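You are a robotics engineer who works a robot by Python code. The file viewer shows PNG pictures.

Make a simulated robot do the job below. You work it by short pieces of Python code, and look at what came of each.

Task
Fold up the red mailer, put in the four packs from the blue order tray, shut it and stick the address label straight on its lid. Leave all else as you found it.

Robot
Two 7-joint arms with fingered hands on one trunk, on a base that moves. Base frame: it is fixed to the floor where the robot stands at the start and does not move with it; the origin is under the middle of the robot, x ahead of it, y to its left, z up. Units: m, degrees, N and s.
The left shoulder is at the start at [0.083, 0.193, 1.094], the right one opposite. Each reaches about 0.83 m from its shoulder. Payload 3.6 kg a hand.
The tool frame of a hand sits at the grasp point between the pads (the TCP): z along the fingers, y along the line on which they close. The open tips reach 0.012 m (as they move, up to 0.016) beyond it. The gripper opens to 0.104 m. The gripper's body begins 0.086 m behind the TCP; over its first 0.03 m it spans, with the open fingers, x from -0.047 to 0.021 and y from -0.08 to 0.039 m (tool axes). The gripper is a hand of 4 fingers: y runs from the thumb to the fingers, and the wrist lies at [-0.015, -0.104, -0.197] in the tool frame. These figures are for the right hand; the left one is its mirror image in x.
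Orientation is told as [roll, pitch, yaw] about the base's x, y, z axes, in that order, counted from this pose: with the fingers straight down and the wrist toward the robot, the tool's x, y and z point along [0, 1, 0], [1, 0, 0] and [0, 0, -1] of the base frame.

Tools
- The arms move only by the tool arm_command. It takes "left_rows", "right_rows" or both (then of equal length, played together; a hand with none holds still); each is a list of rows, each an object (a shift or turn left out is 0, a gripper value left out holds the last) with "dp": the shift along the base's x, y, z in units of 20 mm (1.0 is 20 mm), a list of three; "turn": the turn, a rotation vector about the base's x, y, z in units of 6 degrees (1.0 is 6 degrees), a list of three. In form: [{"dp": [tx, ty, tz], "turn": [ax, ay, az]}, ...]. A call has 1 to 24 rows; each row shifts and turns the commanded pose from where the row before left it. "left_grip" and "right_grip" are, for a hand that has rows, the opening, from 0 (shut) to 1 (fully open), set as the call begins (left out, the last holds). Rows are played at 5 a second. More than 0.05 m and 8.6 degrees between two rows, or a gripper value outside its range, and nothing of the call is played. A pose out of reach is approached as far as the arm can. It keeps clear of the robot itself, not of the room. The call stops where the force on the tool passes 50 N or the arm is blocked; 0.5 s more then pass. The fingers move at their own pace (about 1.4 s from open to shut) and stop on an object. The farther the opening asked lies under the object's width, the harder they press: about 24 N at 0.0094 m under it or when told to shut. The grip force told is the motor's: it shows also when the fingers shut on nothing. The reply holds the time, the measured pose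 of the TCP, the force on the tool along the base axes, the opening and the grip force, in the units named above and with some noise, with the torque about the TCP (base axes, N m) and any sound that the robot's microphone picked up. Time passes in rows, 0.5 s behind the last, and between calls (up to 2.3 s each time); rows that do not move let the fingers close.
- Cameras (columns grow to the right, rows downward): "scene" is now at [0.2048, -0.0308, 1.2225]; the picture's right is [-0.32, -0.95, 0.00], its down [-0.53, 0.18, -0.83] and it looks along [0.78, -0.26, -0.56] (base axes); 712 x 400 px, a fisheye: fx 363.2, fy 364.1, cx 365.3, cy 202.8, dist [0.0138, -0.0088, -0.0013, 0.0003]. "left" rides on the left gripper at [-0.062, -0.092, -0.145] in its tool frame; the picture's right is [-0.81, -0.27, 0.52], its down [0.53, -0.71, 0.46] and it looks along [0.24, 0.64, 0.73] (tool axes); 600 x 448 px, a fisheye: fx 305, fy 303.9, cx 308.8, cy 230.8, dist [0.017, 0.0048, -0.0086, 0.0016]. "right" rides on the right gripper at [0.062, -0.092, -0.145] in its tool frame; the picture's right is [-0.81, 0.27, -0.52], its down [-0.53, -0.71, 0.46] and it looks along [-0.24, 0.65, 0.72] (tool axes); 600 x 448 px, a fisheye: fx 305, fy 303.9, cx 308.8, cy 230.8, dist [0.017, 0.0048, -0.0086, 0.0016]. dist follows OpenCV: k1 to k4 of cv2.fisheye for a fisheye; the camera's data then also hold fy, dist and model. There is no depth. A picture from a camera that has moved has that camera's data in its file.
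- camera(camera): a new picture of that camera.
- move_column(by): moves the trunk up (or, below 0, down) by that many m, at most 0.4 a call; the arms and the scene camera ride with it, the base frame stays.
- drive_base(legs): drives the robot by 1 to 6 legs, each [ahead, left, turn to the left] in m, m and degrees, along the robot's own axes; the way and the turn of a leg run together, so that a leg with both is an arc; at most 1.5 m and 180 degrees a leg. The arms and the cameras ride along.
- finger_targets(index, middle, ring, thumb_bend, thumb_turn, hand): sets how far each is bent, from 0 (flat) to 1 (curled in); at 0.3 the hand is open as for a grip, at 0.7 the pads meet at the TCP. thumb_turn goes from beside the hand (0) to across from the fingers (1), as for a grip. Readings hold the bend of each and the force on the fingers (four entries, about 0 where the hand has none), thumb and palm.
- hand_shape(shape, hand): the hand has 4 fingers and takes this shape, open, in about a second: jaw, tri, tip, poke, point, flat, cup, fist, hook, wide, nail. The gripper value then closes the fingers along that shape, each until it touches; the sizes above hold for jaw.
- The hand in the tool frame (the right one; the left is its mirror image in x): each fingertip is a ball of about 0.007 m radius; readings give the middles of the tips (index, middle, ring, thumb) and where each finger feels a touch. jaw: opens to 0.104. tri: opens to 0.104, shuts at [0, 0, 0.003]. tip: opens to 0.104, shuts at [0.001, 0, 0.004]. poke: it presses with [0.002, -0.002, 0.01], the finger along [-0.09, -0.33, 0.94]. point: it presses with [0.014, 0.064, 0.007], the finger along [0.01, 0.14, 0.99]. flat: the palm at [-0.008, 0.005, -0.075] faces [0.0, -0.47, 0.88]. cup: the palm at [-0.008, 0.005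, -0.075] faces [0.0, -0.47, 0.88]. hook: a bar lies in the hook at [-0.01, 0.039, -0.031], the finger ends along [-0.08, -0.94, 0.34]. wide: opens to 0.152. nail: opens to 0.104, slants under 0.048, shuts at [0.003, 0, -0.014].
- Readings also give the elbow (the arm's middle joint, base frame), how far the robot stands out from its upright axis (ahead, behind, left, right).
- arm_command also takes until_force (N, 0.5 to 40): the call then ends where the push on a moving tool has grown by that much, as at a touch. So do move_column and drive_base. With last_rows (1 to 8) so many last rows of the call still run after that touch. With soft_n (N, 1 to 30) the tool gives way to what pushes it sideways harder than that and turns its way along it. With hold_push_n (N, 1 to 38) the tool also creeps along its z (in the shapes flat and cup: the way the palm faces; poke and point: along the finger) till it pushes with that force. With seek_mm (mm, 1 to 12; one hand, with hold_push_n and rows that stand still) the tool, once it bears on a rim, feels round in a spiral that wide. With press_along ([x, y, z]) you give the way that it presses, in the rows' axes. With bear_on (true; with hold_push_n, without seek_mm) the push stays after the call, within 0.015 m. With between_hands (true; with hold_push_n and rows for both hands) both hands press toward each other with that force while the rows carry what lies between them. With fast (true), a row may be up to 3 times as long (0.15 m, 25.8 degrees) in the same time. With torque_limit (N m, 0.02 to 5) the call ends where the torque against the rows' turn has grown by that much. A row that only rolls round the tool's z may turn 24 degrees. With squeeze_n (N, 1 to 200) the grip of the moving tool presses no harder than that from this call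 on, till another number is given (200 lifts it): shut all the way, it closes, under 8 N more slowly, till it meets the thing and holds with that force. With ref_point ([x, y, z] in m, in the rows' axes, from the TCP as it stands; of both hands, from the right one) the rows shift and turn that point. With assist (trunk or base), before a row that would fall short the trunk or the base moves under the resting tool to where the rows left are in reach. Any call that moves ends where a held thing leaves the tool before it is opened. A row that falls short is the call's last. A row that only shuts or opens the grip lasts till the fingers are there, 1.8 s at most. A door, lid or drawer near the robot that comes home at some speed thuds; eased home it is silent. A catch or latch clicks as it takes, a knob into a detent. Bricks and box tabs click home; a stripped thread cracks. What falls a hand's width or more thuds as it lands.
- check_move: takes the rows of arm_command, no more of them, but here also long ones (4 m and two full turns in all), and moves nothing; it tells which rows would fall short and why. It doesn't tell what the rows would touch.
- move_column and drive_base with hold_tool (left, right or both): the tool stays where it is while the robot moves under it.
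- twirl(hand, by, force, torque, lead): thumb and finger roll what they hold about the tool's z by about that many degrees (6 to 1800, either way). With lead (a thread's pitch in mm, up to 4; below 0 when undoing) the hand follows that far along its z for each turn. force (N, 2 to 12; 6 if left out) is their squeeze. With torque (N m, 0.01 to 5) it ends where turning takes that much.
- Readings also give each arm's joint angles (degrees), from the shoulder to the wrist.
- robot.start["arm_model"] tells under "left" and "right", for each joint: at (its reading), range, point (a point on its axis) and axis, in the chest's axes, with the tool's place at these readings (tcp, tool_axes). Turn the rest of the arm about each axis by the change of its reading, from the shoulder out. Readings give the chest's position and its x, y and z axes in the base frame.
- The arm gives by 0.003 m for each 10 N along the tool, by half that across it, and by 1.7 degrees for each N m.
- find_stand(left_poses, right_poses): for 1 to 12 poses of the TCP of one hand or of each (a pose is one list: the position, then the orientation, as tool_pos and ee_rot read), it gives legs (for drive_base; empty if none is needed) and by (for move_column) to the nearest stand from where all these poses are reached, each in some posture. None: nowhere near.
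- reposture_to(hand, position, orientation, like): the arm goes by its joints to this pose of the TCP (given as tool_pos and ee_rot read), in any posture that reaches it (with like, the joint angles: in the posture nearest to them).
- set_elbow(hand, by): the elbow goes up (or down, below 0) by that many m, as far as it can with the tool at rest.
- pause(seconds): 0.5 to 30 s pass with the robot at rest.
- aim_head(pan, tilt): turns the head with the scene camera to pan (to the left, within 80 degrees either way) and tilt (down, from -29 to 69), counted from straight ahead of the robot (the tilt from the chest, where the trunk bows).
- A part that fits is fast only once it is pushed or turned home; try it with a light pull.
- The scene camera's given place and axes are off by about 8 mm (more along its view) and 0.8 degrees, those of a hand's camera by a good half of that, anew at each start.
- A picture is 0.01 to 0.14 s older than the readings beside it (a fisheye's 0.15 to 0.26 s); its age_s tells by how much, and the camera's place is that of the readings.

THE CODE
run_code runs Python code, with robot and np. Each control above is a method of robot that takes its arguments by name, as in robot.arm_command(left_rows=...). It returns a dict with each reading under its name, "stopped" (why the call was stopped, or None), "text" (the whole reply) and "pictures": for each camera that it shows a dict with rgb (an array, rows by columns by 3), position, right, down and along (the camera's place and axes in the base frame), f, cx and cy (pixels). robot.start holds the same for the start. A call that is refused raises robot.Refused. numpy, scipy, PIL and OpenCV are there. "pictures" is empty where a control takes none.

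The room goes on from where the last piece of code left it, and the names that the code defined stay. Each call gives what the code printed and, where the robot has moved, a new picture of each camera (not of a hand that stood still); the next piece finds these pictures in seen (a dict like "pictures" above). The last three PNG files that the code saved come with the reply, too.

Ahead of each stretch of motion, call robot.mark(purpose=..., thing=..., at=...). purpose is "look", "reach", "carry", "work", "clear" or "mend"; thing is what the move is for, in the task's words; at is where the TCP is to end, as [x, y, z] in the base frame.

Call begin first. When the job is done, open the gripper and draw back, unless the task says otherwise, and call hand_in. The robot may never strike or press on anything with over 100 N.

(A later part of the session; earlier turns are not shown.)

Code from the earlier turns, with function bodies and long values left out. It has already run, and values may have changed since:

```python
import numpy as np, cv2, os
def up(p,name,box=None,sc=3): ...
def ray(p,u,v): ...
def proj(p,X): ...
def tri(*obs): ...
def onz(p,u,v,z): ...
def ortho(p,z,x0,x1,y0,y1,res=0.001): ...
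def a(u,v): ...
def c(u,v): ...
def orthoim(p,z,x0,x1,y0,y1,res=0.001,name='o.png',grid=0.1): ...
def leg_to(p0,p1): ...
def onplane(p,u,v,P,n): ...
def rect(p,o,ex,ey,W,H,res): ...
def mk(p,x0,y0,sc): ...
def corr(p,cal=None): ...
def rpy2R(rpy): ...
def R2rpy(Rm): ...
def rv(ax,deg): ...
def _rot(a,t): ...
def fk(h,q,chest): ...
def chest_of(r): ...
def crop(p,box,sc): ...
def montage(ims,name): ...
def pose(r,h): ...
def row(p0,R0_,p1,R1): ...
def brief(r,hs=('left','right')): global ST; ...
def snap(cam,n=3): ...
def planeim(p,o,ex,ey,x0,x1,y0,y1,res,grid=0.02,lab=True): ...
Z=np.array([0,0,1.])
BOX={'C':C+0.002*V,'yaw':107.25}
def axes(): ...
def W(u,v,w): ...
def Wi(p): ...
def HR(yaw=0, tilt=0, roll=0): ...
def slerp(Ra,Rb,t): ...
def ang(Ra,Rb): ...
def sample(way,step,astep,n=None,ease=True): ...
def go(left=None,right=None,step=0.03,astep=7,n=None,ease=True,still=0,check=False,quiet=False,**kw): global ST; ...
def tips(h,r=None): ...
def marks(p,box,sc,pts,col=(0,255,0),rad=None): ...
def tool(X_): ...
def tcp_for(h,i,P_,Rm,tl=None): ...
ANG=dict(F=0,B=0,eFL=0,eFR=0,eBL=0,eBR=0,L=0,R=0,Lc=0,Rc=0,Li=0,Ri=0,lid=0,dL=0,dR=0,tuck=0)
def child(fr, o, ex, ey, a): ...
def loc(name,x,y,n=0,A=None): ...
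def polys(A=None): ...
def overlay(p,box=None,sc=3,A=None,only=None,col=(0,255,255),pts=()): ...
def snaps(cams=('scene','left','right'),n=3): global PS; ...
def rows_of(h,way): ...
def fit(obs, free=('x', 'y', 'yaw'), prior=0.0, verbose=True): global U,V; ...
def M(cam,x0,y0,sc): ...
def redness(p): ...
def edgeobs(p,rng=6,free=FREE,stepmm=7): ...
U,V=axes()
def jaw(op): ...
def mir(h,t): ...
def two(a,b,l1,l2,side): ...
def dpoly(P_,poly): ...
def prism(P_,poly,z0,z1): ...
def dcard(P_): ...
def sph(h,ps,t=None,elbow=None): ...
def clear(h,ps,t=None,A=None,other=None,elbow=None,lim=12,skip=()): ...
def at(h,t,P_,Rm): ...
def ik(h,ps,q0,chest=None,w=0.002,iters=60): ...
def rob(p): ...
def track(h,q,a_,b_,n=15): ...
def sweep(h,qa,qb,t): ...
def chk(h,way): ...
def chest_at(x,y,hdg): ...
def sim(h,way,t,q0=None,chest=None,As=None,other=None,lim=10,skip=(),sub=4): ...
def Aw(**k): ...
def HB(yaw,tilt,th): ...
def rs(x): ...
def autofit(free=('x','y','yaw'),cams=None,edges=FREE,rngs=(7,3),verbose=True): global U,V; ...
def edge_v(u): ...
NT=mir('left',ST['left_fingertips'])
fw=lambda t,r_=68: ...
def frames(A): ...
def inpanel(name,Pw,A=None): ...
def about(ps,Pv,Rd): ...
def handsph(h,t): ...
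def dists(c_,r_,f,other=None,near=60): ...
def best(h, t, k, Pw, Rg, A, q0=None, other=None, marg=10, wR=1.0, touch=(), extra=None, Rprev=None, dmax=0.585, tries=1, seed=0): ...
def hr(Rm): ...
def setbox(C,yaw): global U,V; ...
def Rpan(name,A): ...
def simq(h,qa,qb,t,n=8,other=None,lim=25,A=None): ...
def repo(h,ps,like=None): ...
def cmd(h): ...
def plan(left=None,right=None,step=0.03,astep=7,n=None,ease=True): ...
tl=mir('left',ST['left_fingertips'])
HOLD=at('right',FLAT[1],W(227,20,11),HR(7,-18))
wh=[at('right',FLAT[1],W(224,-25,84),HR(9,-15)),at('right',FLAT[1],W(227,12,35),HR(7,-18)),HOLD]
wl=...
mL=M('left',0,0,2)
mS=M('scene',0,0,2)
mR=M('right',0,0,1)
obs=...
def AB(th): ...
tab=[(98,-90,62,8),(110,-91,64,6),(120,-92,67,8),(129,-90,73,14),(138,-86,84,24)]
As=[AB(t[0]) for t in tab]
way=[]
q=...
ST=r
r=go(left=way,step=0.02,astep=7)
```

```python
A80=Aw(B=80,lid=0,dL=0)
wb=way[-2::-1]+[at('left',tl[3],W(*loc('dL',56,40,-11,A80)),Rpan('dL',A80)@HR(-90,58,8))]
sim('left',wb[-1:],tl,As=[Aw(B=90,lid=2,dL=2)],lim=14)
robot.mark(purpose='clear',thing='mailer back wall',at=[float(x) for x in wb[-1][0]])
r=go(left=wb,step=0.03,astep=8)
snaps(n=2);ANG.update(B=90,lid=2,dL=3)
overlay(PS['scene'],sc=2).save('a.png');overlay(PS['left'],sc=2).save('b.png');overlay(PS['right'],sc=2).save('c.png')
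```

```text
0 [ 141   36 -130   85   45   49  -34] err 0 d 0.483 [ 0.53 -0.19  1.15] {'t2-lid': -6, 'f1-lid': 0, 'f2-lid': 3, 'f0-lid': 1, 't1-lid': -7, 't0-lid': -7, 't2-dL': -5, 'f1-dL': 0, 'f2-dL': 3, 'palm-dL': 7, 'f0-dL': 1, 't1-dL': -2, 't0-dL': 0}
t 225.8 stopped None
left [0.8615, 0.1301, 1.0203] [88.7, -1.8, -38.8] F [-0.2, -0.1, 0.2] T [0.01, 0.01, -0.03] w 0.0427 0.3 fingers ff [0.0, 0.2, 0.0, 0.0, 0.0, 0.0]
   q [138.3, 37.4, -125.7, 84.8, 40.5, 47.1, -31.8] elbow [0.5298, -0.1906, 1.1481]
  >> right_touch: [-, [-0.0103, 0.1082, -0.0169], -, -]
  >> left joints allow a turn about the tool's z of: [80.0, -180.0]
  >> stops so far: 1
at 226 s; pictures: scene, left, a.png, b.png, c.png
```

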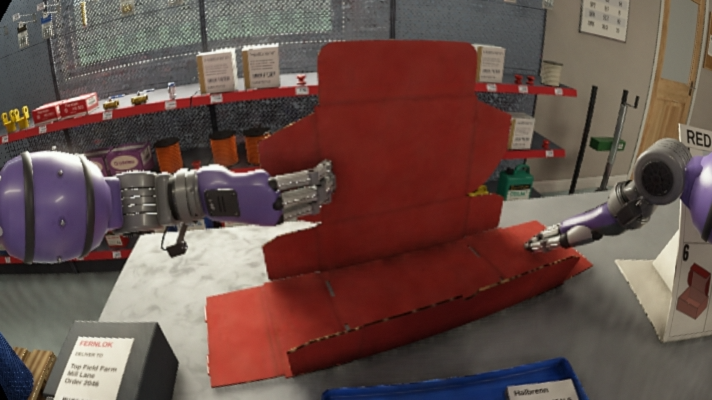

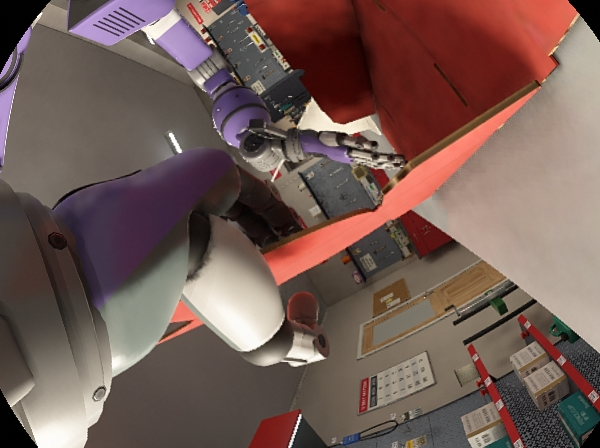

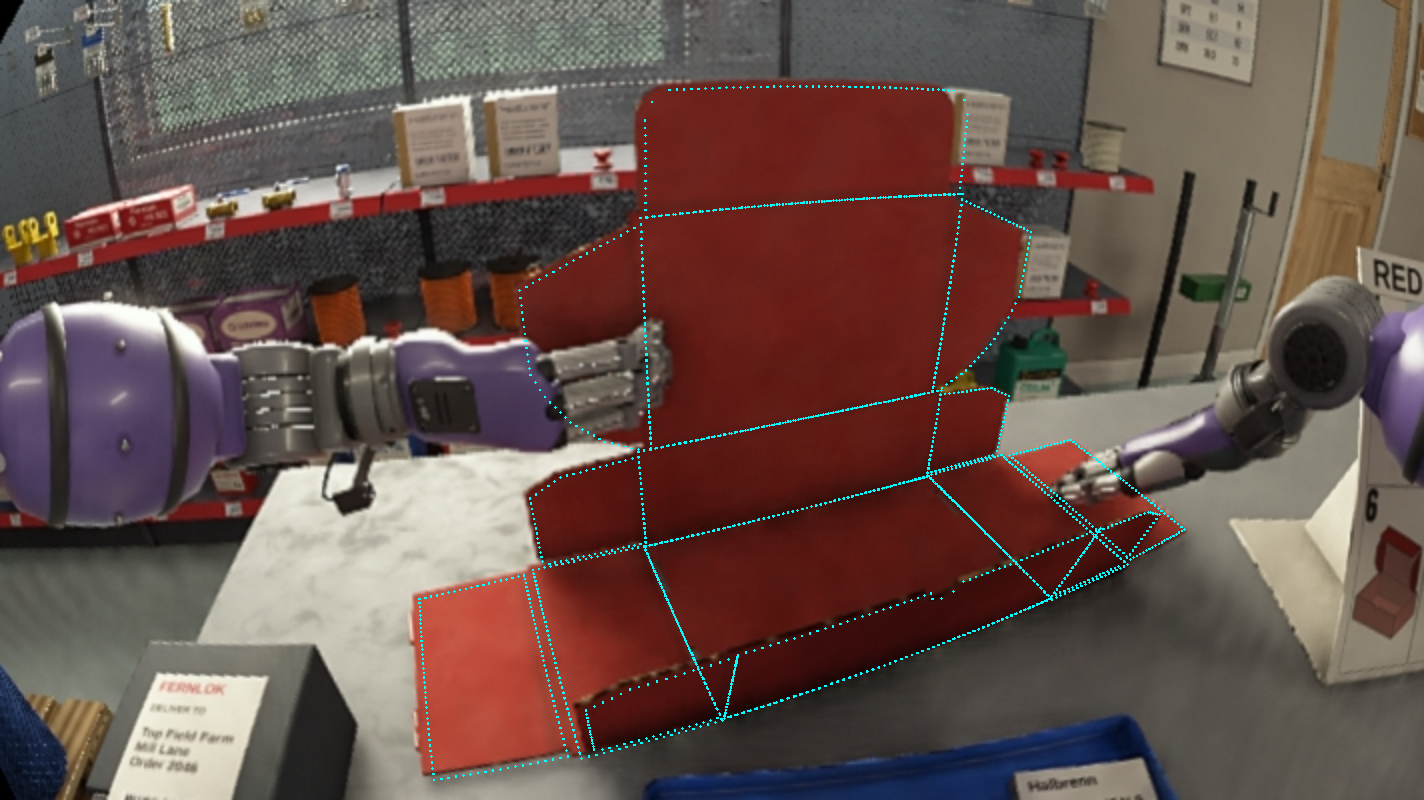

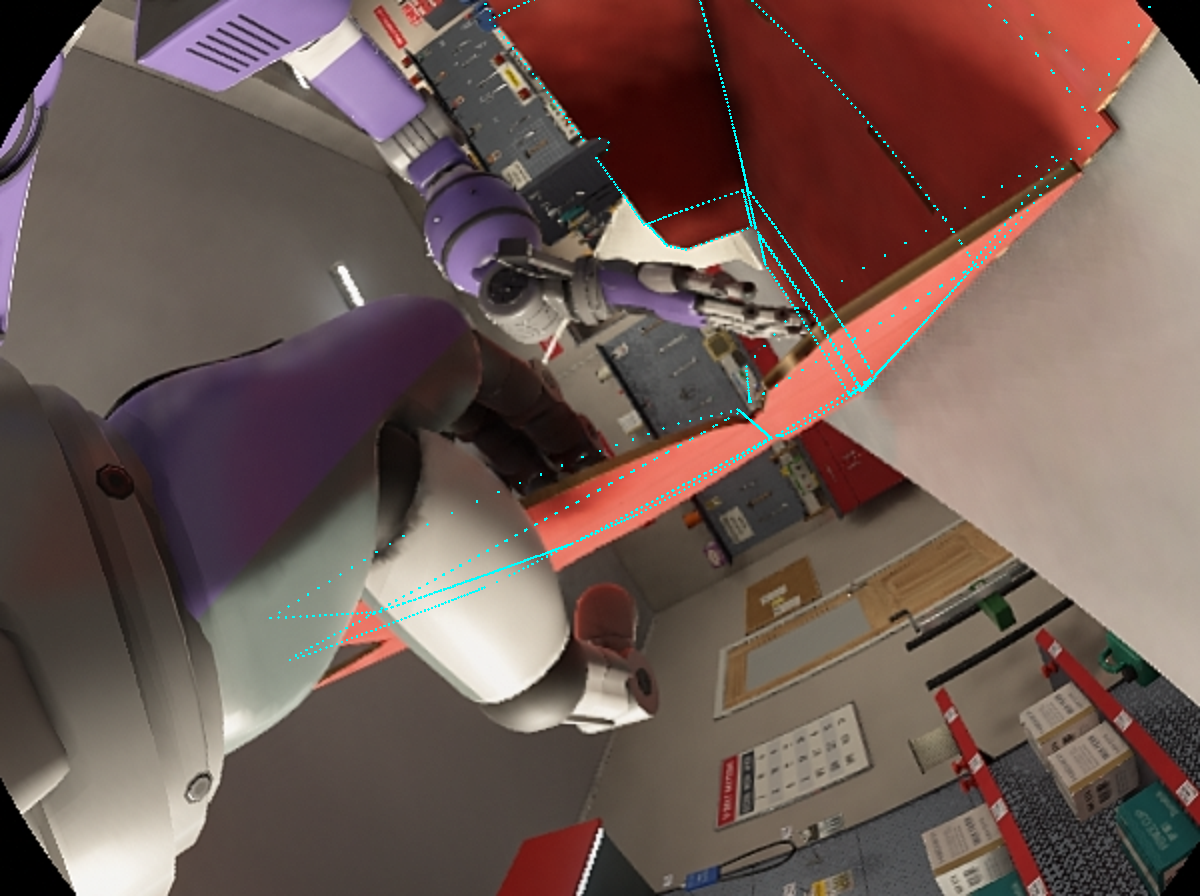

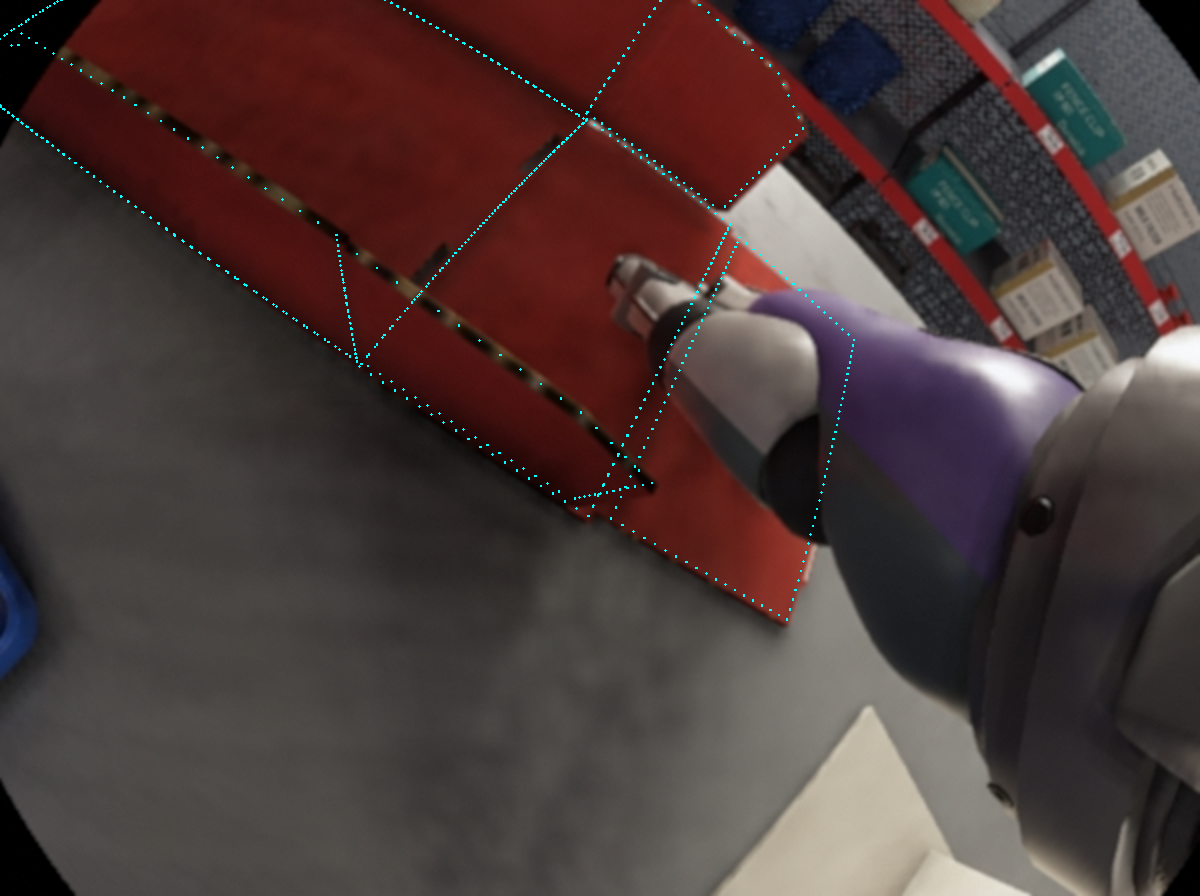

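```python
mL=M('left',0,0,2);mS=M('scene',0,0,2)
obs=[(mL(757,412),'lid',-113,1),(mL(808,334),'eBL',63,76.5),(mL(1069,160),'eBL',3.5,74),(mL(868,128),'base',-119,26),(mL(937,213),'base',-119,60),(mL(1117,128),'L',82.5,83),(mL(600,464),'dL',(34,52),(56,66)),(mL(686,247),'eFR',63,76.5),
(mS(422,774),'Li',-76,77.5),(mS(413,594),'Li',76,77.5),(mS(1187,530),'Ri',-76,77.5),(mS(1075,440),'Ri',76,77.5),(mS(573,703),'eFL',63,76.5),(mS(800,80),'tuck',(-95,72),(95,72)),(mS(952,196),'lid',113,157),(mS(637,216),'lid',-113,157),(mS(1022,228),'dR',127,73),(mS(518,283),'dL',127,73),(mS(1006,394),'eBR',63,76.5)]
fit(obs,('x','y','yaw','F','B','lid'))
ANG.update(dL=1)
def paddle(h,t,name,A,Rm,r0,e0,ks=(0,1,2)):
    O,X_,Y_,N=frames(A)[name];Nw=N@np.array([U,V,Z]);k=max(ks,key=lambda i:(Rm@mir(h,t[i]))@Nw)
    p,_=at(h,t[k],W(*loc(name,r0,e0,-9.2,A)),Rm);nm,c0,r_=handsph(h,t)
    for _ in range(4):
        d=dists(p+c0@Rm.T,r_,{name:frames(A)[name]})[name].min()
        if d<-.3:p=p+Nw*d/1000
    return (p,Rm)
oH=sph('right',pose(ST,'right'),elbow=ST['right_elbow'])
Rp=HR(-88,-15)
bs=(0,20,40,60,80,100,118,135);AsB=[Aw(eBL=b_,B=90) for b_ in bs];wB=[paddle('left',NT,'eBL',A,Rp,30,62) for A in AsB]
pl,Rl=pose(ST,'left')
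pre=[(pl-U*.07-V*.008,Rl),(W(-335,95,115),slerp(Rl,Rp,.5)),(wB[0][0]-U*.045+V*.012+Z*.02,Rp),(wB[0][0]+V*.006,Rp)]
q=sim('left',pre,NT,As=[Aw(B=90)]*4,lim=20,other=oH)
q=sim('left',wB,NT,q0=q,As=AsB,lim=12,other=oH)
AsF=[Aw(eBL=90,B=90,eFL=b_,F=min(86,77+b_*.4)) for b_ in bs];wF=[paddle('left',NT,'eFL',A,Rp,45,62) for A in AsF]
q=sim('left',wF,NT,q0=q,As=AsF,lim=14,other=oH)
print([Wi(w[0]+w[1]@mir('left',NT[1])).round() for w in wB+wF])
```

```text
{'C': array([1.0119, 0.0717, 0.8822]), 'yaw': np.float64(108.50124535039389)} {'F': np.float64(78.5), 'B': np.float64(89.3), 'lid': np.float64(0.2)} res [-7.9  4.1  0.4 -6.1  2.2  0.7  0.2 -1.2 -0.9 -1.  -2.1  2.2  2.3 -0.9  0.8  2.   0.7  1.3  0.9 -1.6  1.2 -2.4  0.7  0.5  0.1 -2.   0.6 -1.1 -2.3  0.6  1.1
  1.  -2.3  1.2  0.6  1.3]
0 [ 142   47 -130   89   36   52  -30] err 0 d 0.467 [ 0.49 -0.23  1.15] {}
1 [ 170   57 -147   99   -9   36   53] err 7 d 0.427 [ 0.46 -0.32  1.21] {}
2 [ 158   28 -147   73  -25   58  115] err 0 d 0.517 [ 0.57 -0.2   1.24] {}
3 [ 155   23 -146   74  -24   53  118] err 0 d 0.516 [ 0.59 -0.18  1.23] {'f0-eBL': 6, 't0-eBL': 6, 't1-table': 19}
0 [ 156   24 -146   76  -25   52  119] err 0 d 0.510 [ 0.59 -0.19  1.23] {'f0-eBL': 0, 't0-eBL': 0}
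1 [ 159   25 -147   83  -26   49  122] err 0 d 0.489 [ 0.58 -0.2   1.25] {'f0-eBL': 1, 't0-eBL': 0}
2 [ 162   26 -147   89  -28   46  125] err 0 d 0.471 [ 0.58 -0.21  1.26] {'f0-eBL': 2, 't0-eBL': 0}
3 [ 163   24 -147   92  -28   43  128] err 0 d 0.459 [ 0.59 -0.21  1.26] {'f1-eBL': 10, 'f0-eBL': 3, 't1-eBL': 4, 't0-eBL': 0}
4 [ 167   24 -147  101  -31   39  134] err 0 d 0.429 [ 0.59 -0.22  1.28] {'f1-eBL': 7, 'f0-eBL': 12, 't1-eBL': 0, 't0-eBL': 9}
5 [ 166   21 -146   99  -30   38  136] err 0 d 0.433 [ 0.6  -0.21  1.28] {'t2-eBL': 7, 'f1-eBL': 7, 'f2-eBL': 10, 't1-eBL': 0}
6 [ 166   17 -145  101  -29   35  140] err 0 d 0.428 [ 0.63 -0.2   1.29] {'t2-eBL': 0, 'f1-eBL': 8, 'f2-eBL': 3, 't1-eBL': 5}
7 [ 164   14 -143   97  -28   37  140] err 0 d 0.443 [ 0.64 -0.19  1.28] {'t2-eBL': 0, 'f2-eBL': 3, 't1-eBL': 10}
0 [ 170   46 -133  134  -65   44  172] err 10 d 0.281 [ 0.5  -0.28  1.25] {'t2-eFL': 4, 'f2-eFL': 0, 't2-tray': 12, 'f1-tray': 9, 't1-tray': 1, 't0-tray': 7}
1 [ 169   45 -133  129  -64   45  170] err 0 d 0.312 [ 0.5  -0.28  1.25] {'t2-eFL': 0, 'f2-eFL': 1, 't1-tray': 13, 't0-tray': 14}
2 [ 167   43 -131  124  -62   46  167] err 0 d 0.334 [ 0.51 -0.26  1.25] {'t2-eFL': 0, 'f2-eFL': 2, 't1-eFL': 10}
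3 [ 164   40 -130  119  -60   46  165] err 0 d 0.354 [ 0.52 -0.25  1.25] {'t2-eFL': 0, 'f1-eFL': 8, 'f2-eFL': 3, 't1-eFL': 2}
4 [ 161   38 -128  111  -57   49  160] err 0 d 0.387 [ 0.53 -0.24  1.24] {'t2-eFL': 9, 'f1-eFL': 7, 'f2-eFL': 13, 't1-eFL': 0, 't0-eFL': 13}
5 [ 160   34 -126  109  -56   48  161] err 0 d 0.398 [ 0.55 -0.22  1.24] {'f1-eFL': 7, 'f0-eFL': 8, 't1-eFL': 0, 't0-eFL': 5, 't2-eBL': 2, 'f2-eBL': 5}
6 [ 156   29 -125  101  -55   49  159] err 0 d 0.427 [ 0.57 -0.2   1.24] {'f1-eFL': 11, 'f0-eFL': 3, 't1-eFL': 7, 't0-eFL': 0, 't2-eBL': 12, 'f1-eBL': 3, 'f2-eBL': 2}
7 [ 156   26 -124  101  -55   48  161] err 0 d 0.426 [ 0.58 -0.19  1.24] {'f0-eFL': 3, 't1-eFL': 12, 't0-eFL': 0}
[array([-175.,  115.,   24.]), array([-174.,   93.,   24.]), array([-166.,   73.,   24.]), array([-152.,   56.,   24.]), array([-142.,   22.,   30.]), array([-120.,   19.,   30.]), array([-90.,   1.,  25.]), array([-74.,  10.,  25.]), array([-173., -126.,   36.]), array([-173.,  -94.,   41.]), array([-165.,  -73.,   42.]), array([-150.,  -57.,   43.]), array([-142.,  -25.,   49.]), array([-120.,  -22.,   49.]), array([-92.,  -2.,  43.]), array([-76., -10.,  42.])]
at 226 s; pictures: none, as the robot has not moved
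```

```python
robot.mark(purpose='reach',thing='mailer back-left ear',at=[float(x) for x in pre[-1][0]])
r=robot.finger_targets(hand='left',index=0,middle=0,ring=0);ST=r
pl,Rl=pose(ST,'left')
pre=[(pl-U*.07-V*.008,Rl),(W(-335,95,115),slerp(Rl,Rp,.5)),(wB[0][0]-U*.045+V*.012+Z*.02,Rp),(wB[0][0]+V*.007,Rp)]
print(chk('left',pre+wB))
r=go(left=pre,step=0.035,astep=8.3);print(ST['left_bend'],ST['left_fingertips'],Wi(tips('left')).round())
snaps(n=2)
overlay(PS['scene'],sc=2).save('a.png');overlay(PS['left'],sc=2).save('b.png')
```

```text
every row is in reach
t 231.1 stopped None
left [0.7078, 0.0839, 0.9124] [0.2, 15.2, 20.8] F [0.6, -1.1, -0.7] T [-0.03, 0.02, -0.03] w 0.1025 0.0 fingers ff [0.1, 0.0, 0.0, 0.1, 0.0, 0.1]
   q [144.1, 32.4, -120.7, 72.4, -50.6, 62.7, 131.8] elbow [0.5529, -0.1803, 1.1783]
  >> right_touch: [-, [-0.0111, 0.1062, -0.0175], -, -]
  >> left joints allow a turn about the tool's z of: [50.0, -30.0]
  >> stops so far: 1
[0.0, 0.0, 0.0, 0.5, 1.0] [[-0.0115, 0.0954, -0.0239], [0.0112, 0.1061, -0.0191], [0.0329, 0.0969, -0.0238], [-0.0014, -0.0208, -0.0144]] [[-186.  100.   28.]
 [-178.  123.   21.]
 [-186.  145.   28.]
 [-301.  106.   50.]]
at 231 s; pictures: scene, left, a.png, b.png
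```

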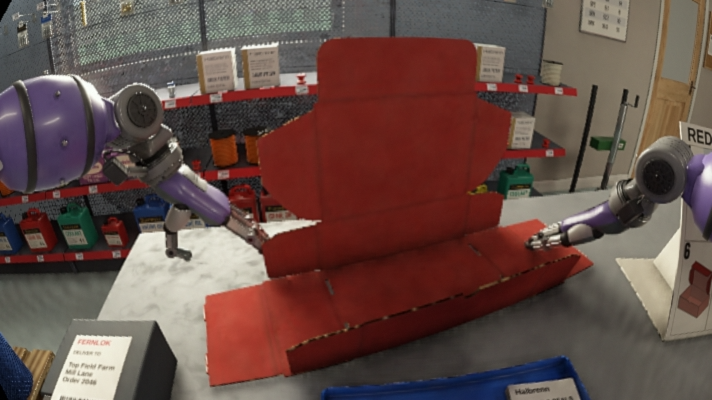

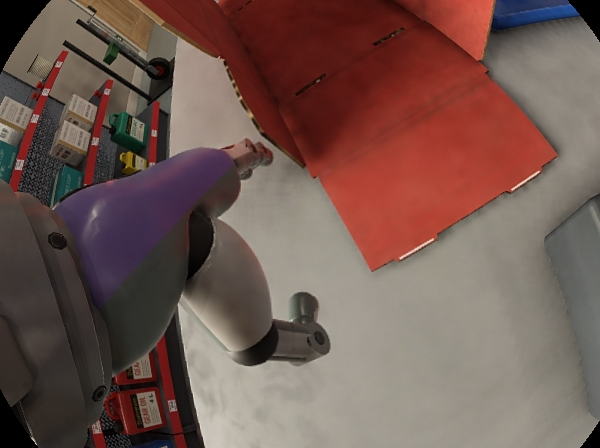

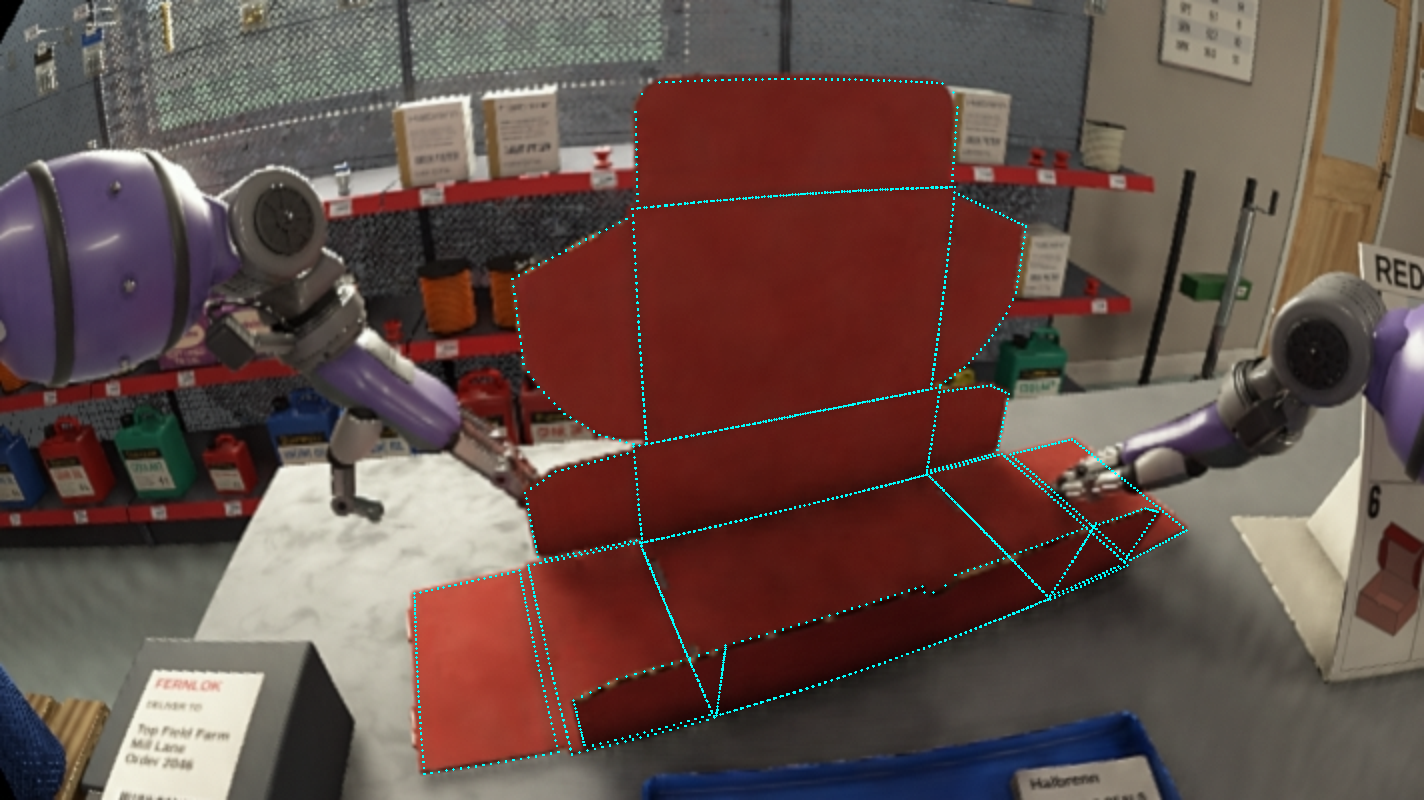

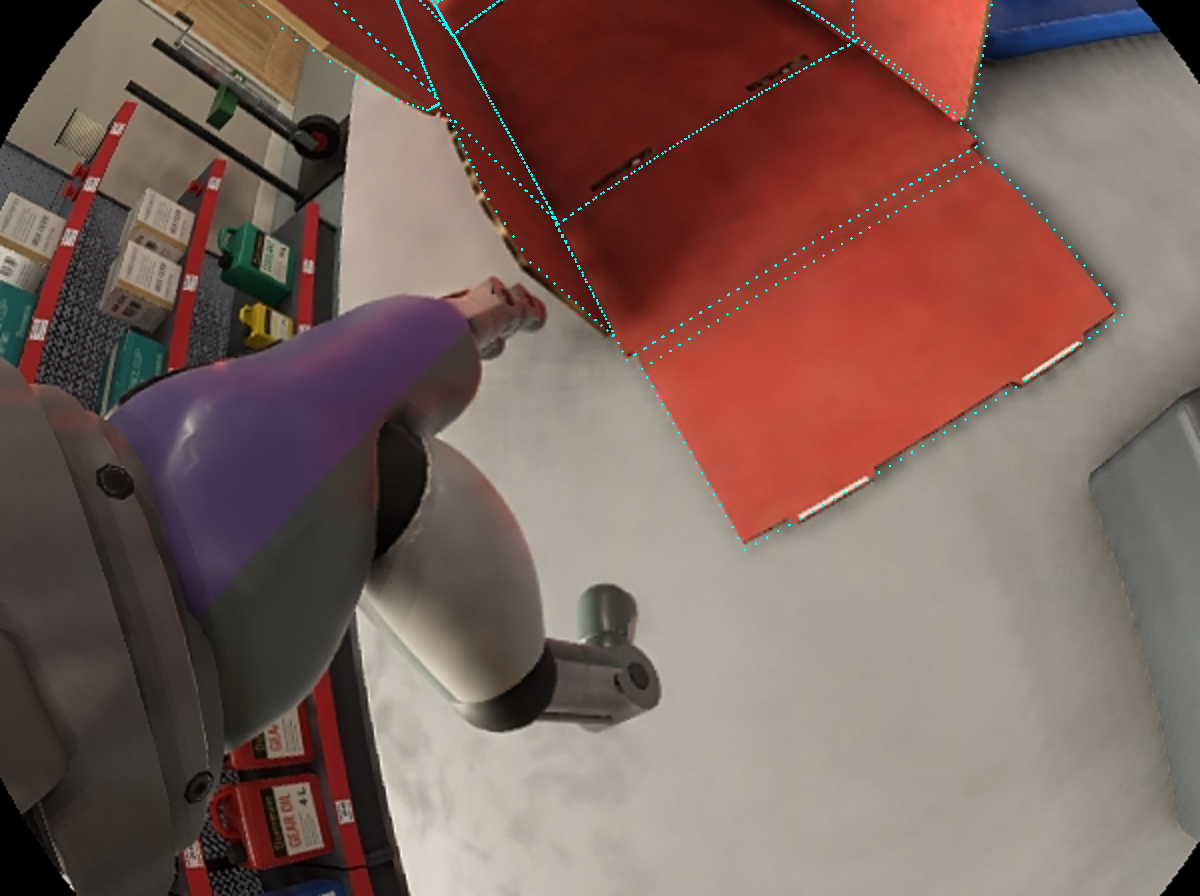

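```python
NT[:3]=mir('left',ST['left_fingertips'])[:3]
wB=[paddle('left',NT,'eBL',A,Rp,30,58 if A['eBL']<70 else 61) for A in AsB]
robot.mark(purpose='work',thing='mailer back-left ear',at=[float(x) for x in wB[-1][0]])
r=go(left=wB,step=0.018);print(ST['left_fingertips'],Wi(tips('left')).round())
snaps(('left','scene','right'),n=1);ANG.update(eBL=135,B=90)
montage([overlay(PS['left'],sc=1),overlay(PS['scene'],sc=1)],'a.png')
wo=[wB[-2],(wB[-4][0]-U*.012+Z*.01,Rp),(wB[-4][0]-U*.045+Z*.04-V*.02,Rp)]
robot.mark(purpose='clear',thing='mailer back-left ear',at=[float(x) for x in wo[-1][0]])
r=go(left=wo,step=0.025)
snaps(n=2);ANG.update(eBL=90)
overlay(PS['left'],sc=2).save('b.png');overlay(PS['scene'],sc=2).save('c.png')
```

```text
t 234.0 stopped None
left [0.8383, 0.0072, 0.9137] [0.0, 14.9, 20.5] F [-0.8, -0.6, -0.9] T [-0.04, 0.04, -0.02] w 0.1051 0.5 fingers ff [0.0, 0.1, 1.1, 0.0, 0.0, 0.0]
   q [151.6, 26.2, -122.2, 96.9, -57.3, 49.3, 159.2] elbow [0.583, -0.1803, 1.2185]
  >> left_touch: [-, -, [0.0367, 0.1052, -0.0229], -]
  >> right_touch: [-, [-0.0113, 0.1083, -0.0175], -, -]
  >> left joints allow a turn about the tool's z of: [110.0, -10.0]
  >> stops so far: 1
[[-0.0121, 0.0976, -0.0281], [0.0104, 0.1061, -0.0204], [0.0323, 0.097, -0.0244], [-0.0014, -0.0208, -0.0144]] [[ -83.  -15.   34.]
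 [ -78.    8.   24.]
 [ -86.   30.   30.]
 [-201.   -8.   51.]]
t 236.2 stopped None
left [0.7378, -0.0305, 0.9621] [0.1, 14.8, 20.5] F [0.6, 0.5, 0.1] T [-0.01, -0.03, -0.01] w 0.1029 0.1 fingers ff [0.0, 0.0, 0.0, 0.0, 0.0, 0.0]
   q [155.7, 46.7, -117.6, 106.2, -59.9, 61.7, 153.9] elbow [0.4982, -0.2512, 1.2091]
  >> right_touch: [-, [-0.0111, 0.1086, -0.0173], -, -]
  >> left joints allow a turn about the tool's z of: [330.0, -10.0]
  >> stops so far: 1
at 236 s; pictures: scene, left, a.png, b.png, c.png
```

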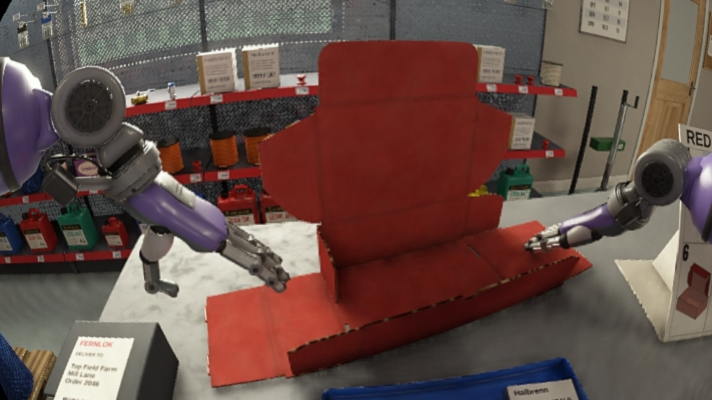

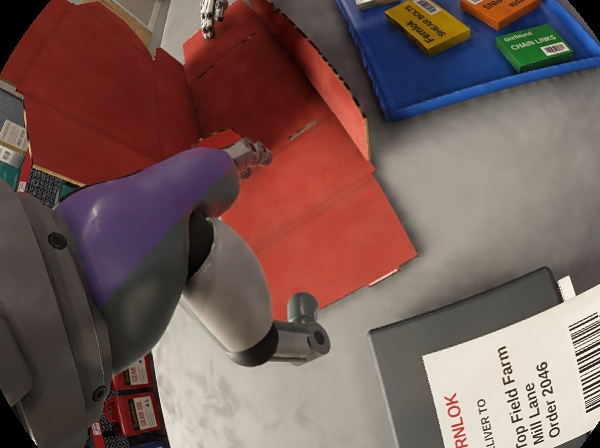

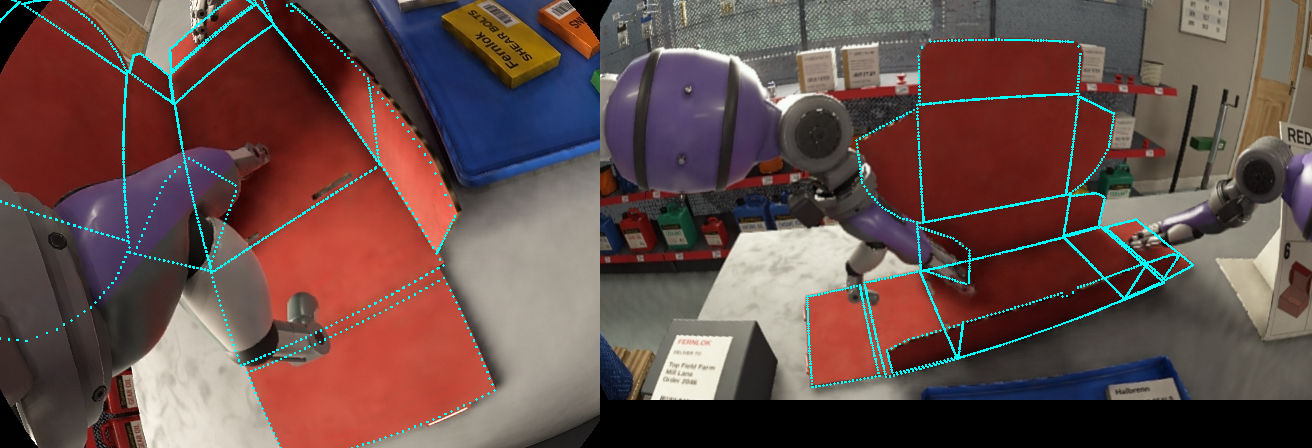

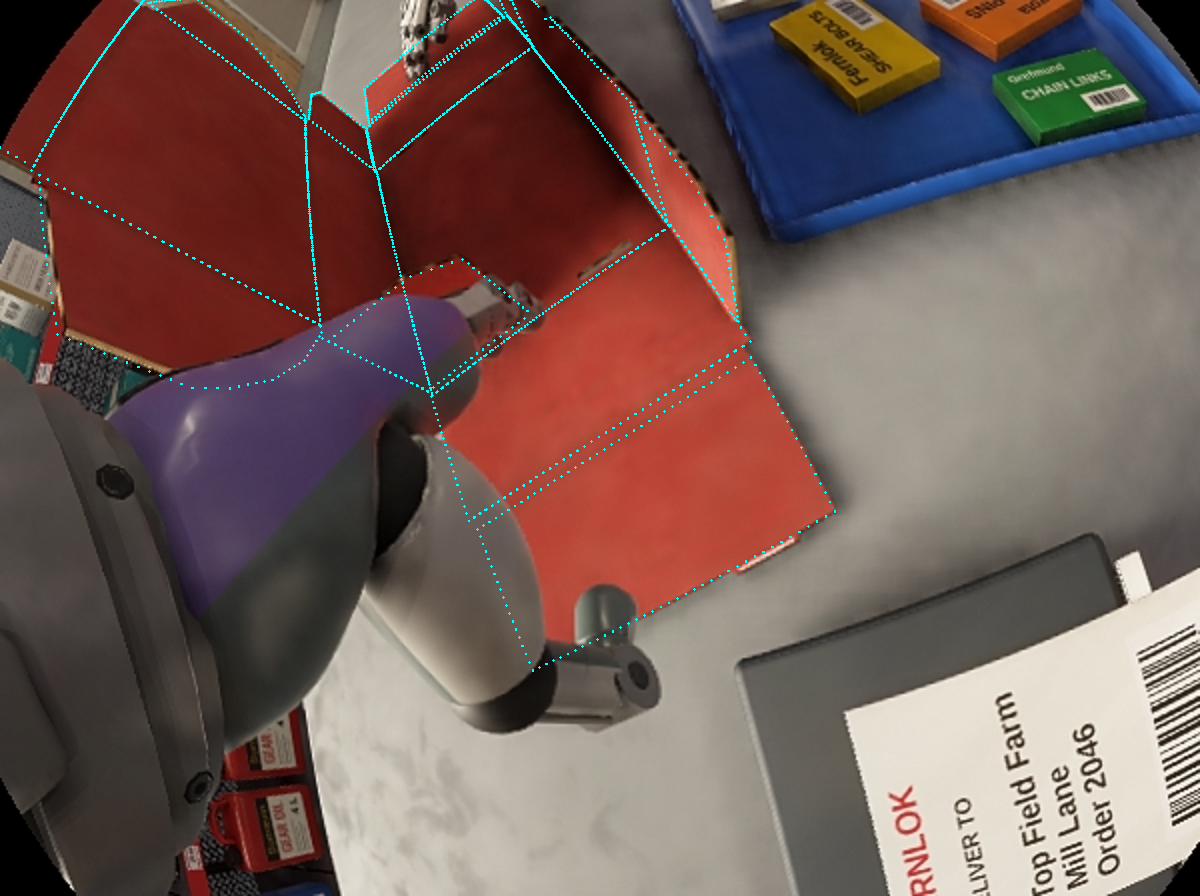

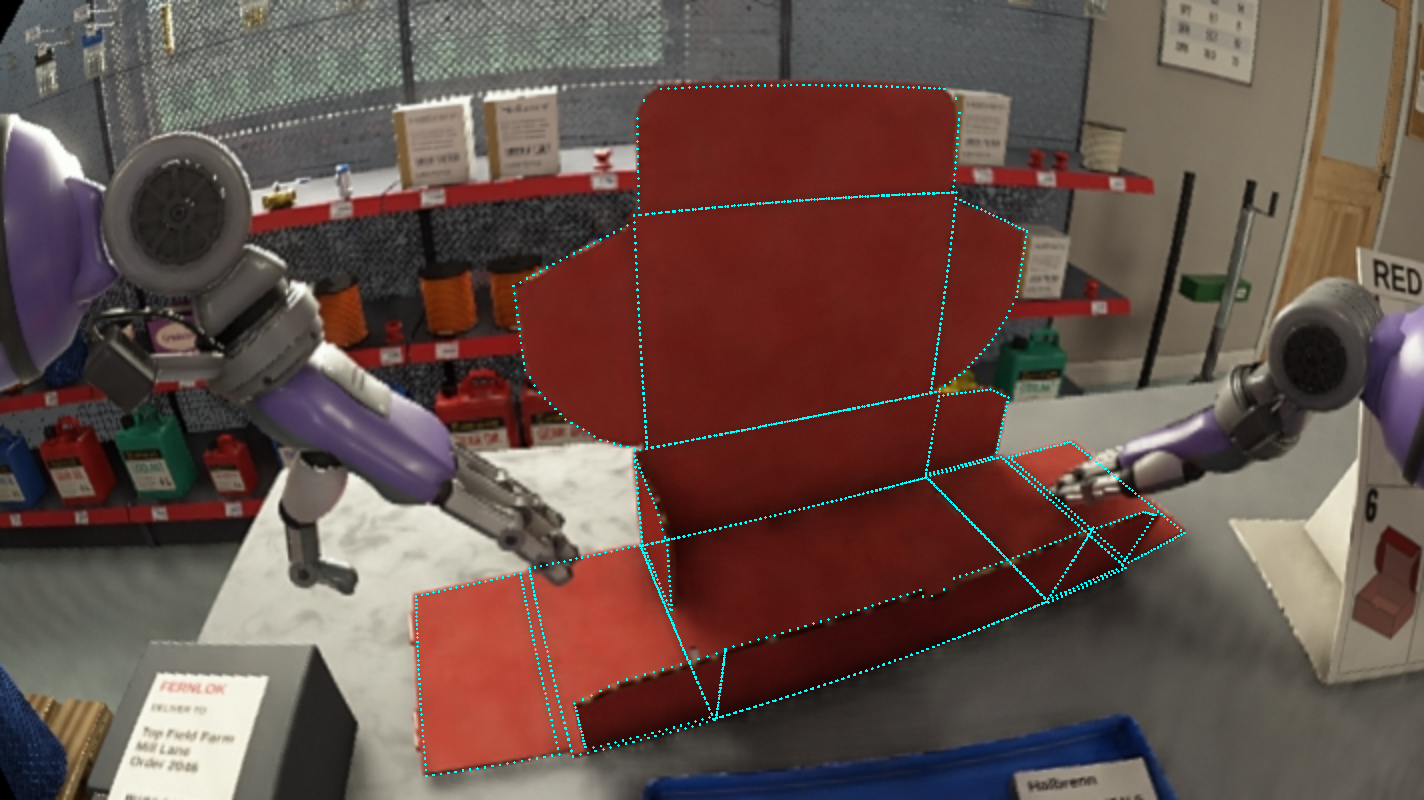

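```python
ANG.update(eBL=92,B=89.5)
for yw,tl_ in((-70,-18),(-60,-20)):
    Rp=HR(yw,tl_)
    AsF=[Aw(eFL=b_,F=min(86,78+b_*.4) if b_<100 else 84) for b_ in bs];wF=[paddle('left',NT,'eFL',A,Rp,52 if A['eFL']<30 else 46,58 if A['eFL']<90 else 55) for A in AsF]
    pre=[(wF[0][0]-U*.045+V*.05+Z*.045,Rp),(wF[0][0]-U*.035-V*.005+Z*.03,Rp),(wF[0][0]-V*.009,Rp)]
    q=sim('left',pre,NT,lim=25);sim('left',wF,NT,q0=q,As=AsF,lim=20);print(chk('left',pre+wF))
```

```text
0 [ 170   53 -126  123  -57   61  172] err 47 d 0.302 [ 0.48 -0.3   1.23] {}
1 [ 170   55 -127  130  -55   57  172] err 74 d 0.252 [ 0.47 -0.31  1.23] {'t2-eFL': 19, 't1-eFL': 23}
2 [ 170   39 -136  127  -50   42  172] err 75 d 0.254 [ 0.53 -0.26  1.27] {'t2-eFL': 10, 'f2-eFL': 9, 't2-tray': 15, 'f1-tray': 15, 'f0-tray': 24, 't1-tray': 6, 't0-tray': 14}
0 [ 170   38 -136  126  -50   42  172] err 71 d 0.262 [ 0.53 -0.26  1.27] {'t2-eFL': 1, 'f2-eFL': 0, 't2-tray': 17, 'f1-tray': 15, 't1-tray': 6, 't0-tray': 14}
1 [ 170   38 -136  123  -51   44  172] err 58 d 0.287 [ 0.53 -0.26  1.27] {'t2-eFL': 0, 'f1-eFL': 16, 'f2-eFL': 2, 't1-eFL': 12, 't1-tray': 18, 't0-tray': 18}
2 [ 170   34 -137  120  -50   42  172] err 49 d 0.306 [ 0.55 -0.25  1.28] {'t2-eFL': 0, 'f1-eFL': 10, 'f2-eFL': 2, 't1-eFL': 5, 't0-tray': 18}
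3 [ 170   34 -137  116  -51   45  172] err 34 d 0.337 [ 0.55 -0.25  1.28] {'t2-eFL': 4, 'f1-eFL': 6, 'f2-eFL': 7, 'f0-eFL': 14, 't1-eFL': 0, 't0-eFL': 12}
4 [ 170   29 -137  113  -48   43  172] err 29 d 0.353 [ 0.57 -0.24  1.29] {'t2-eFL': 11, 'f1-eFL': 6, 'f2-eFL': 14, 'f0-eFL': 7, 't1-eFL': 0, 't0-eFL': 5}
5 [ 170   23 -140  109  -45   39  172] err 16 d 0.381 [ 0.6  -0.23  1.3 ] {'f1-eFL': 10, 'f0-eFL': 3, 't1-eFL': 4, 't0-eFL': 0, 't2-eBL': 7, 'f1-eBL': 8, 'f2-eBL': 10, 't1-eBL': 5}
6 [ 170   19 -140  108  -43   38  172] err 16 d 0.387 [ 0.62 -0.22  1.3 ] {'f1-eFL': 15, 'f0-eFL': 3, 't1-eFL': 11, 't0-eFL': 0, 't2-eBL': -6, 'f1-eBL': 12, 'f2-eBL': -8, 't1-eBL': 14}
7 [ 170   16 -139  107  -40   37  172] err 18 d 0.388 [ 0.63 -0.22  1.3 ] {'f1-eFL': 20, 'f0-eFL': 2, 't1-eFL': 16, 't0-eFL': 0, 't2-eBL': 9, 'f2-eBL': 6}
left hand would fall short: row 1, 2, 3, 4, 5, 6, 7, 8, 9, 10, 11 (row 1: joint 1, 7 at its end (1 is at the shoulder); short by 0.049 m and 8.0 degrees; another posture of the arm reaches the last pose; with assist the robot looks for a place from which the rows are in reach)
0 [ 170   47 -130  117  -50   59  172] err 84 d 0.296 [ 0.5  -0.29  1.25] {'t0-eFL': 25}
1 [ 170   46 -132  124  -47   53  172] err 109 d 0.248 [ 0.5  -0.28  1.25] {'t2-eFL': 19, 't1-eFL': 20}
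2 [ 170   28 -141  123  -38   37  172] err 103 d 0.253 [ 0.57 -0.24  1.29] {'t2-eFL': 10, 'f2-eFL': 9, 't2-tray': 15, 'f1-tray': 15, 'f0-tray': 24, 't1-tray': 6, 't0-tray': 14}
0 [ 170   28 -141  122  -38   37  172] err 99 d 0.260 [ 0.57 -0.24  1.29] {'t2-eFL': 1, 'f1-eFL': 18, 'f2-eFL': 0, 't1-eFL': 17, 't2-tray': 17, 'f1-tray': 15, 't1-tray': 6, 't0-tray': 14}
1 [ 170   29 -141  118  -40   41  172] err 87 d 0.284 [ 0.57 -0.24  1.29] {'t2-eFL': 0, 'f1-eFL': 13, 'f2-eFL': 2, 't1-eFL': 9, 't0-tray': 18}
2 [ 170   26 -142  115  -39   40  172] err 77 d 0.303 [ 0.58 -0.23  1.29] {'t2-eFL': 0, 'f1-eFL': 7, 'f2-eFL': 2, 'f0-eFL': 18, 't1-eFL': 1, 't0-eFL': 16}
3 [ 170   27 -141  111  -41   44  172] err 64 d 0.329 [ 0.58 -0.23  1.29] {'t2-eFL': 7, 'f1-eFL': 6, 'f2-eFL': 10, 'f0-eFL': 10, 't1-eFL': 0, 't0-eFL': 8}
4 [ 170   23 -141  108  -38   43  172] err 58 d 0.346 [ 0.6  -0.23  1.3 ] {'t2-eFL': 14, 'f1-eFL': 6, 'f2-eFL': 16, 'f0-eFL': 2, 't1-eFL': 0, 't0-eFL': 0}
5 [ 170   18 -143  105  -35   40  172] err 44 d 0.371 [ 0.63 -0.22  1.3 ] {'f1-eFL': 13, 'f0-eFL': 2, 't1-eFL': 8, 't0-eFL': 0, 't2-eBL': 14, 'f1-eBL': 11, 'f2-eBL': 16, 't1-eBL': 6}
6 [ 170   14 -143  103  -32   39  172] err 44 d 0.378 [ 0.65 -0.21  1.3 ] {'f1-eFL': 18, 'f0-eFL': 2, 't1-eFL': 14, 't0-eFL': 0, 't2-eBL': -3, 'f1-eBL': 12, 'f2-eBL': -1, 't1-eBL': 12}
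7 [ 170   11 -143  103  -30   38  172] err 46 d 0.379 [ 0.66 -0.21  1.31] {'f0-eFL': 2, 't1-eFL': 19, 't0-eFL': 0, 't2-eBL': 4, 'f2-eBL': 4}
left hand would fall short: row 1, 2, 3, 4, 5, 6, 7, 8, 9, 10, 11 (row 1: joint 1, 7 at its end (1 is at the shoulder); short by 0.072 m and 17.0 degrees; another posture of the arm reaches the last pose; with assist the robot looks for a place from which the rows are in reach)
at 236 s; pictures: scene
```

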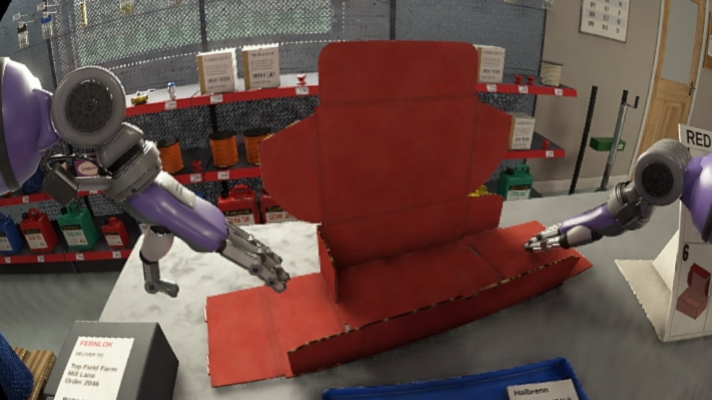

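```python
for yw,tl_ in((-97,-10),(-104,-12)):
    Rp=HR(yw,tl_)
    AsF=[Aw(eFL=b_,F=min(86,78+b_*.4) if b_<100 else 84) for b_ in bs];wF=[paddle('left',NT,'eFL',A,Rp,54 if A['eFL']<30 else 46,58 if A['eFL']<90 else 55) for A in AsF]
    pre=[(wF[0][0]-U*.045+V*.06+Z*.04,Rp),(wF[0][0]-U*.04-V*.003+Z*.025,Rp),(wF[0][0]-V*.009,Rp)]
    q=sim('left',pre,NT,lim=25);sim('left',wF,NT,q0=q,As=AsF,lim=20);print(chk('left',pre+wF))
```

```text
0 [ 158   60 -116  119  -58   63  146] err 0 d 0.356 [ 0.45 -0.31  1.19] {'th-disp': 24, 't3-disp': 20}
1 [ 161   64 -118  133  -63   59  157] err 0 d 0.292 [ 0.45 -0.33  1.18] {'t2-eFL': 21, 'th-disp': 9, 't3-disp': 5}
2 [ 157   55 -119  134  -69   51  165] err 0 d 0.290 [ 0.47 -0.28  1.19] {'t2-eFL': 13, 'f2-eFL': 9, 't2-tray': 16, 'f1-tray': 17, 't1-tray': 9, 't0-tray': 15, 'th-disp': 14}
0 [ 156   55 -119  132  -68   51  163] err 0 d 0.298 [ 0.47 -0.28  1.19] {'t2-eFL': 4, 'f2-eFL': 0, 't2-tray': 17, 'f1-tray': 17, 't1-tray': 9, 't0-tray': 16, 'th-disp': 13}
1 [ 155   54 -118  125  -65   53  157] err 0 d 0.329 [ 0.47 -0.27  1.19] {'t2-eFL': 0, 'f2-eFL': 1, 't1-eFL': 20, 't1-tray': 17, 'th-disp': 7}
2 [ 153   51 -118  121  -64   53  154] err 0 d 0.349 [ 0.48 -0.26  1.19] {'t2-eFL': 0, 'f1-eFL': 18, 'f2-eFL': 2, 't1-eFL': 14, 't0-tray': 18, 'th-disp': 11}
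3 [ 151   48 -117  116  -63   53  153] err 0 d 0.367 [ 0.49 -0.25  1.19] {'t2-eFL': 0, 'f1-eFL': 13, 'f2-eFL': 4, 't1-eFL': 7}
4 [ 149   44 -115  108  -60   55  148] err 0 d 0.402 [ 0.51 -0.23  1.19] {'t2-eFL': 3, 'f1-eFL': 7, 'f2-eFL': 7, 'f0-eFL': 19, 't1-eFL': 0, 't0-eFL': 16}
5 [ 149   41 -114  106  -59   54  150] err 0 d 0.407 [ 0.52 -0.22  1.19] {'t2-eFL': 9, 'f1-eFL': 8, 'f2-eFL': 14, 'f0-eFL': 13, 't1-eFL': 0, 't0-eFL': 9, 't2-eBL': 8, 'f2-eBL': 10}
6 [ 149   38 -114  106  -60   53  152] err 0 d 0.410 [ 0.53 -0.21  1.2 ] {'t2-eFL': 16, 'f1-eFL': 8, 'f0-eFL': 6, 't1-eFL': 0, 't0-eFL': 1, 't2-eBL': 12, 'f2-eBL': 10}
7 [ 146   32 -113  100  -59   53  151] err 0 d 0.433 [ 0.56 -0.19  1.19] {'f1-eFL': 12, 'f0-eFL': 4, 't1-eFL': 6, 't0-eFL': 0, 'f1-eBL': 17, 'f2-eBL': 17}
every row is in reach
0 [ 157   57 -115  114  -56   68  138] err 0 d 0.375 [ 0.46 -0.29  1.19] {'t3-disp': 23}
1 [ 159   61 -116  129  -60   63  148] err 0 d 0.311 [ 0.45 -0.31  1.19] {'t2-eFL': 22, 'th-disp': 13, 't3-disp': 8}
2 [ 156   53 -117  129  -64   55  154] err 0 d 0.310 [ 0.48 -0.27  1.2 ] {'t2-eFL': 14, 'f2-eFL': 9, 't2-tray': 16, 'f1-tray': 17, 't1-tray': 8, 't0-tray': 16, 'th-disp': 11}
0 [ 155   53 -117  128  -64   56  153] err 0 d 0.318 [ 0.48 -0.27  1.19] {'t2-eFL': 5, 'f1-eFL': 19, 'f2-eFL': 0, 't2-tray': 17, 'f1-tray': 18, 't1-tray': 8, 't0-tray': 17, 'th-disp': 10}
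1 [ 153   51 -116  120  -61   58  147] err 0 d 0.350 [ 0.48 -0.26  1.19] {'t2-eFL': 0, 'f2-eFL': 0, 't1-tray': 17, 'th-disp': 5}
2 [ 151   49 -116  116  -60   58  144] err 0 d 0.370 [ 0.49 -0.25  1.19] {'t2-eFL': 0, 'f1-eFL': 19, 'f2-eFL': 2, 't1-eFL': 16, 'th-disp': 8}
3 [ 150   45 -115  111  -59   58  143] err 0 d 0.388 [ 0.5  -0.24  1.19] {'t2-eFL': 0, 'f1-eFL': 15, 'f2-eFL': 3, 't1-eFL': 10, 'th-disp': 18}
4 [ 149   42 -114  107  -58   58  143] err 0 d 0.403 [ 0.52 -0.22  1.19] {'t2-eFL': 0, 'f1-eFL': 8, 'f2-eFL': 4, 't1-eFL': 2, 't0-eFL': 19}
5 [ 147   38 -113  100  -56   60  140] err 0 d 0.430 [ 0.53 -0.21  1.19] {'t2-eFL': 7, 'f1-eFL': 8, 'f2-eFL': 11, 'f0-eFL': 15, 't1-eFL': 0, 't0-eFL': 11, 't2-eBL': 6, 'f2-eBL': 8}
6 [ 147   35 -112   99  -56   59  142] err 0 d 0.433 [ 0.54 -0.2   1.2 ] {'t2-eFL': 13, 'f1-eFL': 8, 'f2-eFL': 18, 'f0-eFL': 8, 't1-eFL': 0, 't0-eFL': 4, 't2-eBL': 13, 'f2-eBL': 10}
7 [ 145   29 -112   93  -56   58  141] err 0 d 0.455 [ 0.57 -0.18  1.19] {'f1-eFL': 10, 'f0-eFL': 4, 't1-eFL': 3, 't0-eFL': 0, 'f1-eBL': 18}
every row is in reach
at 236 s; pictures: scene
```

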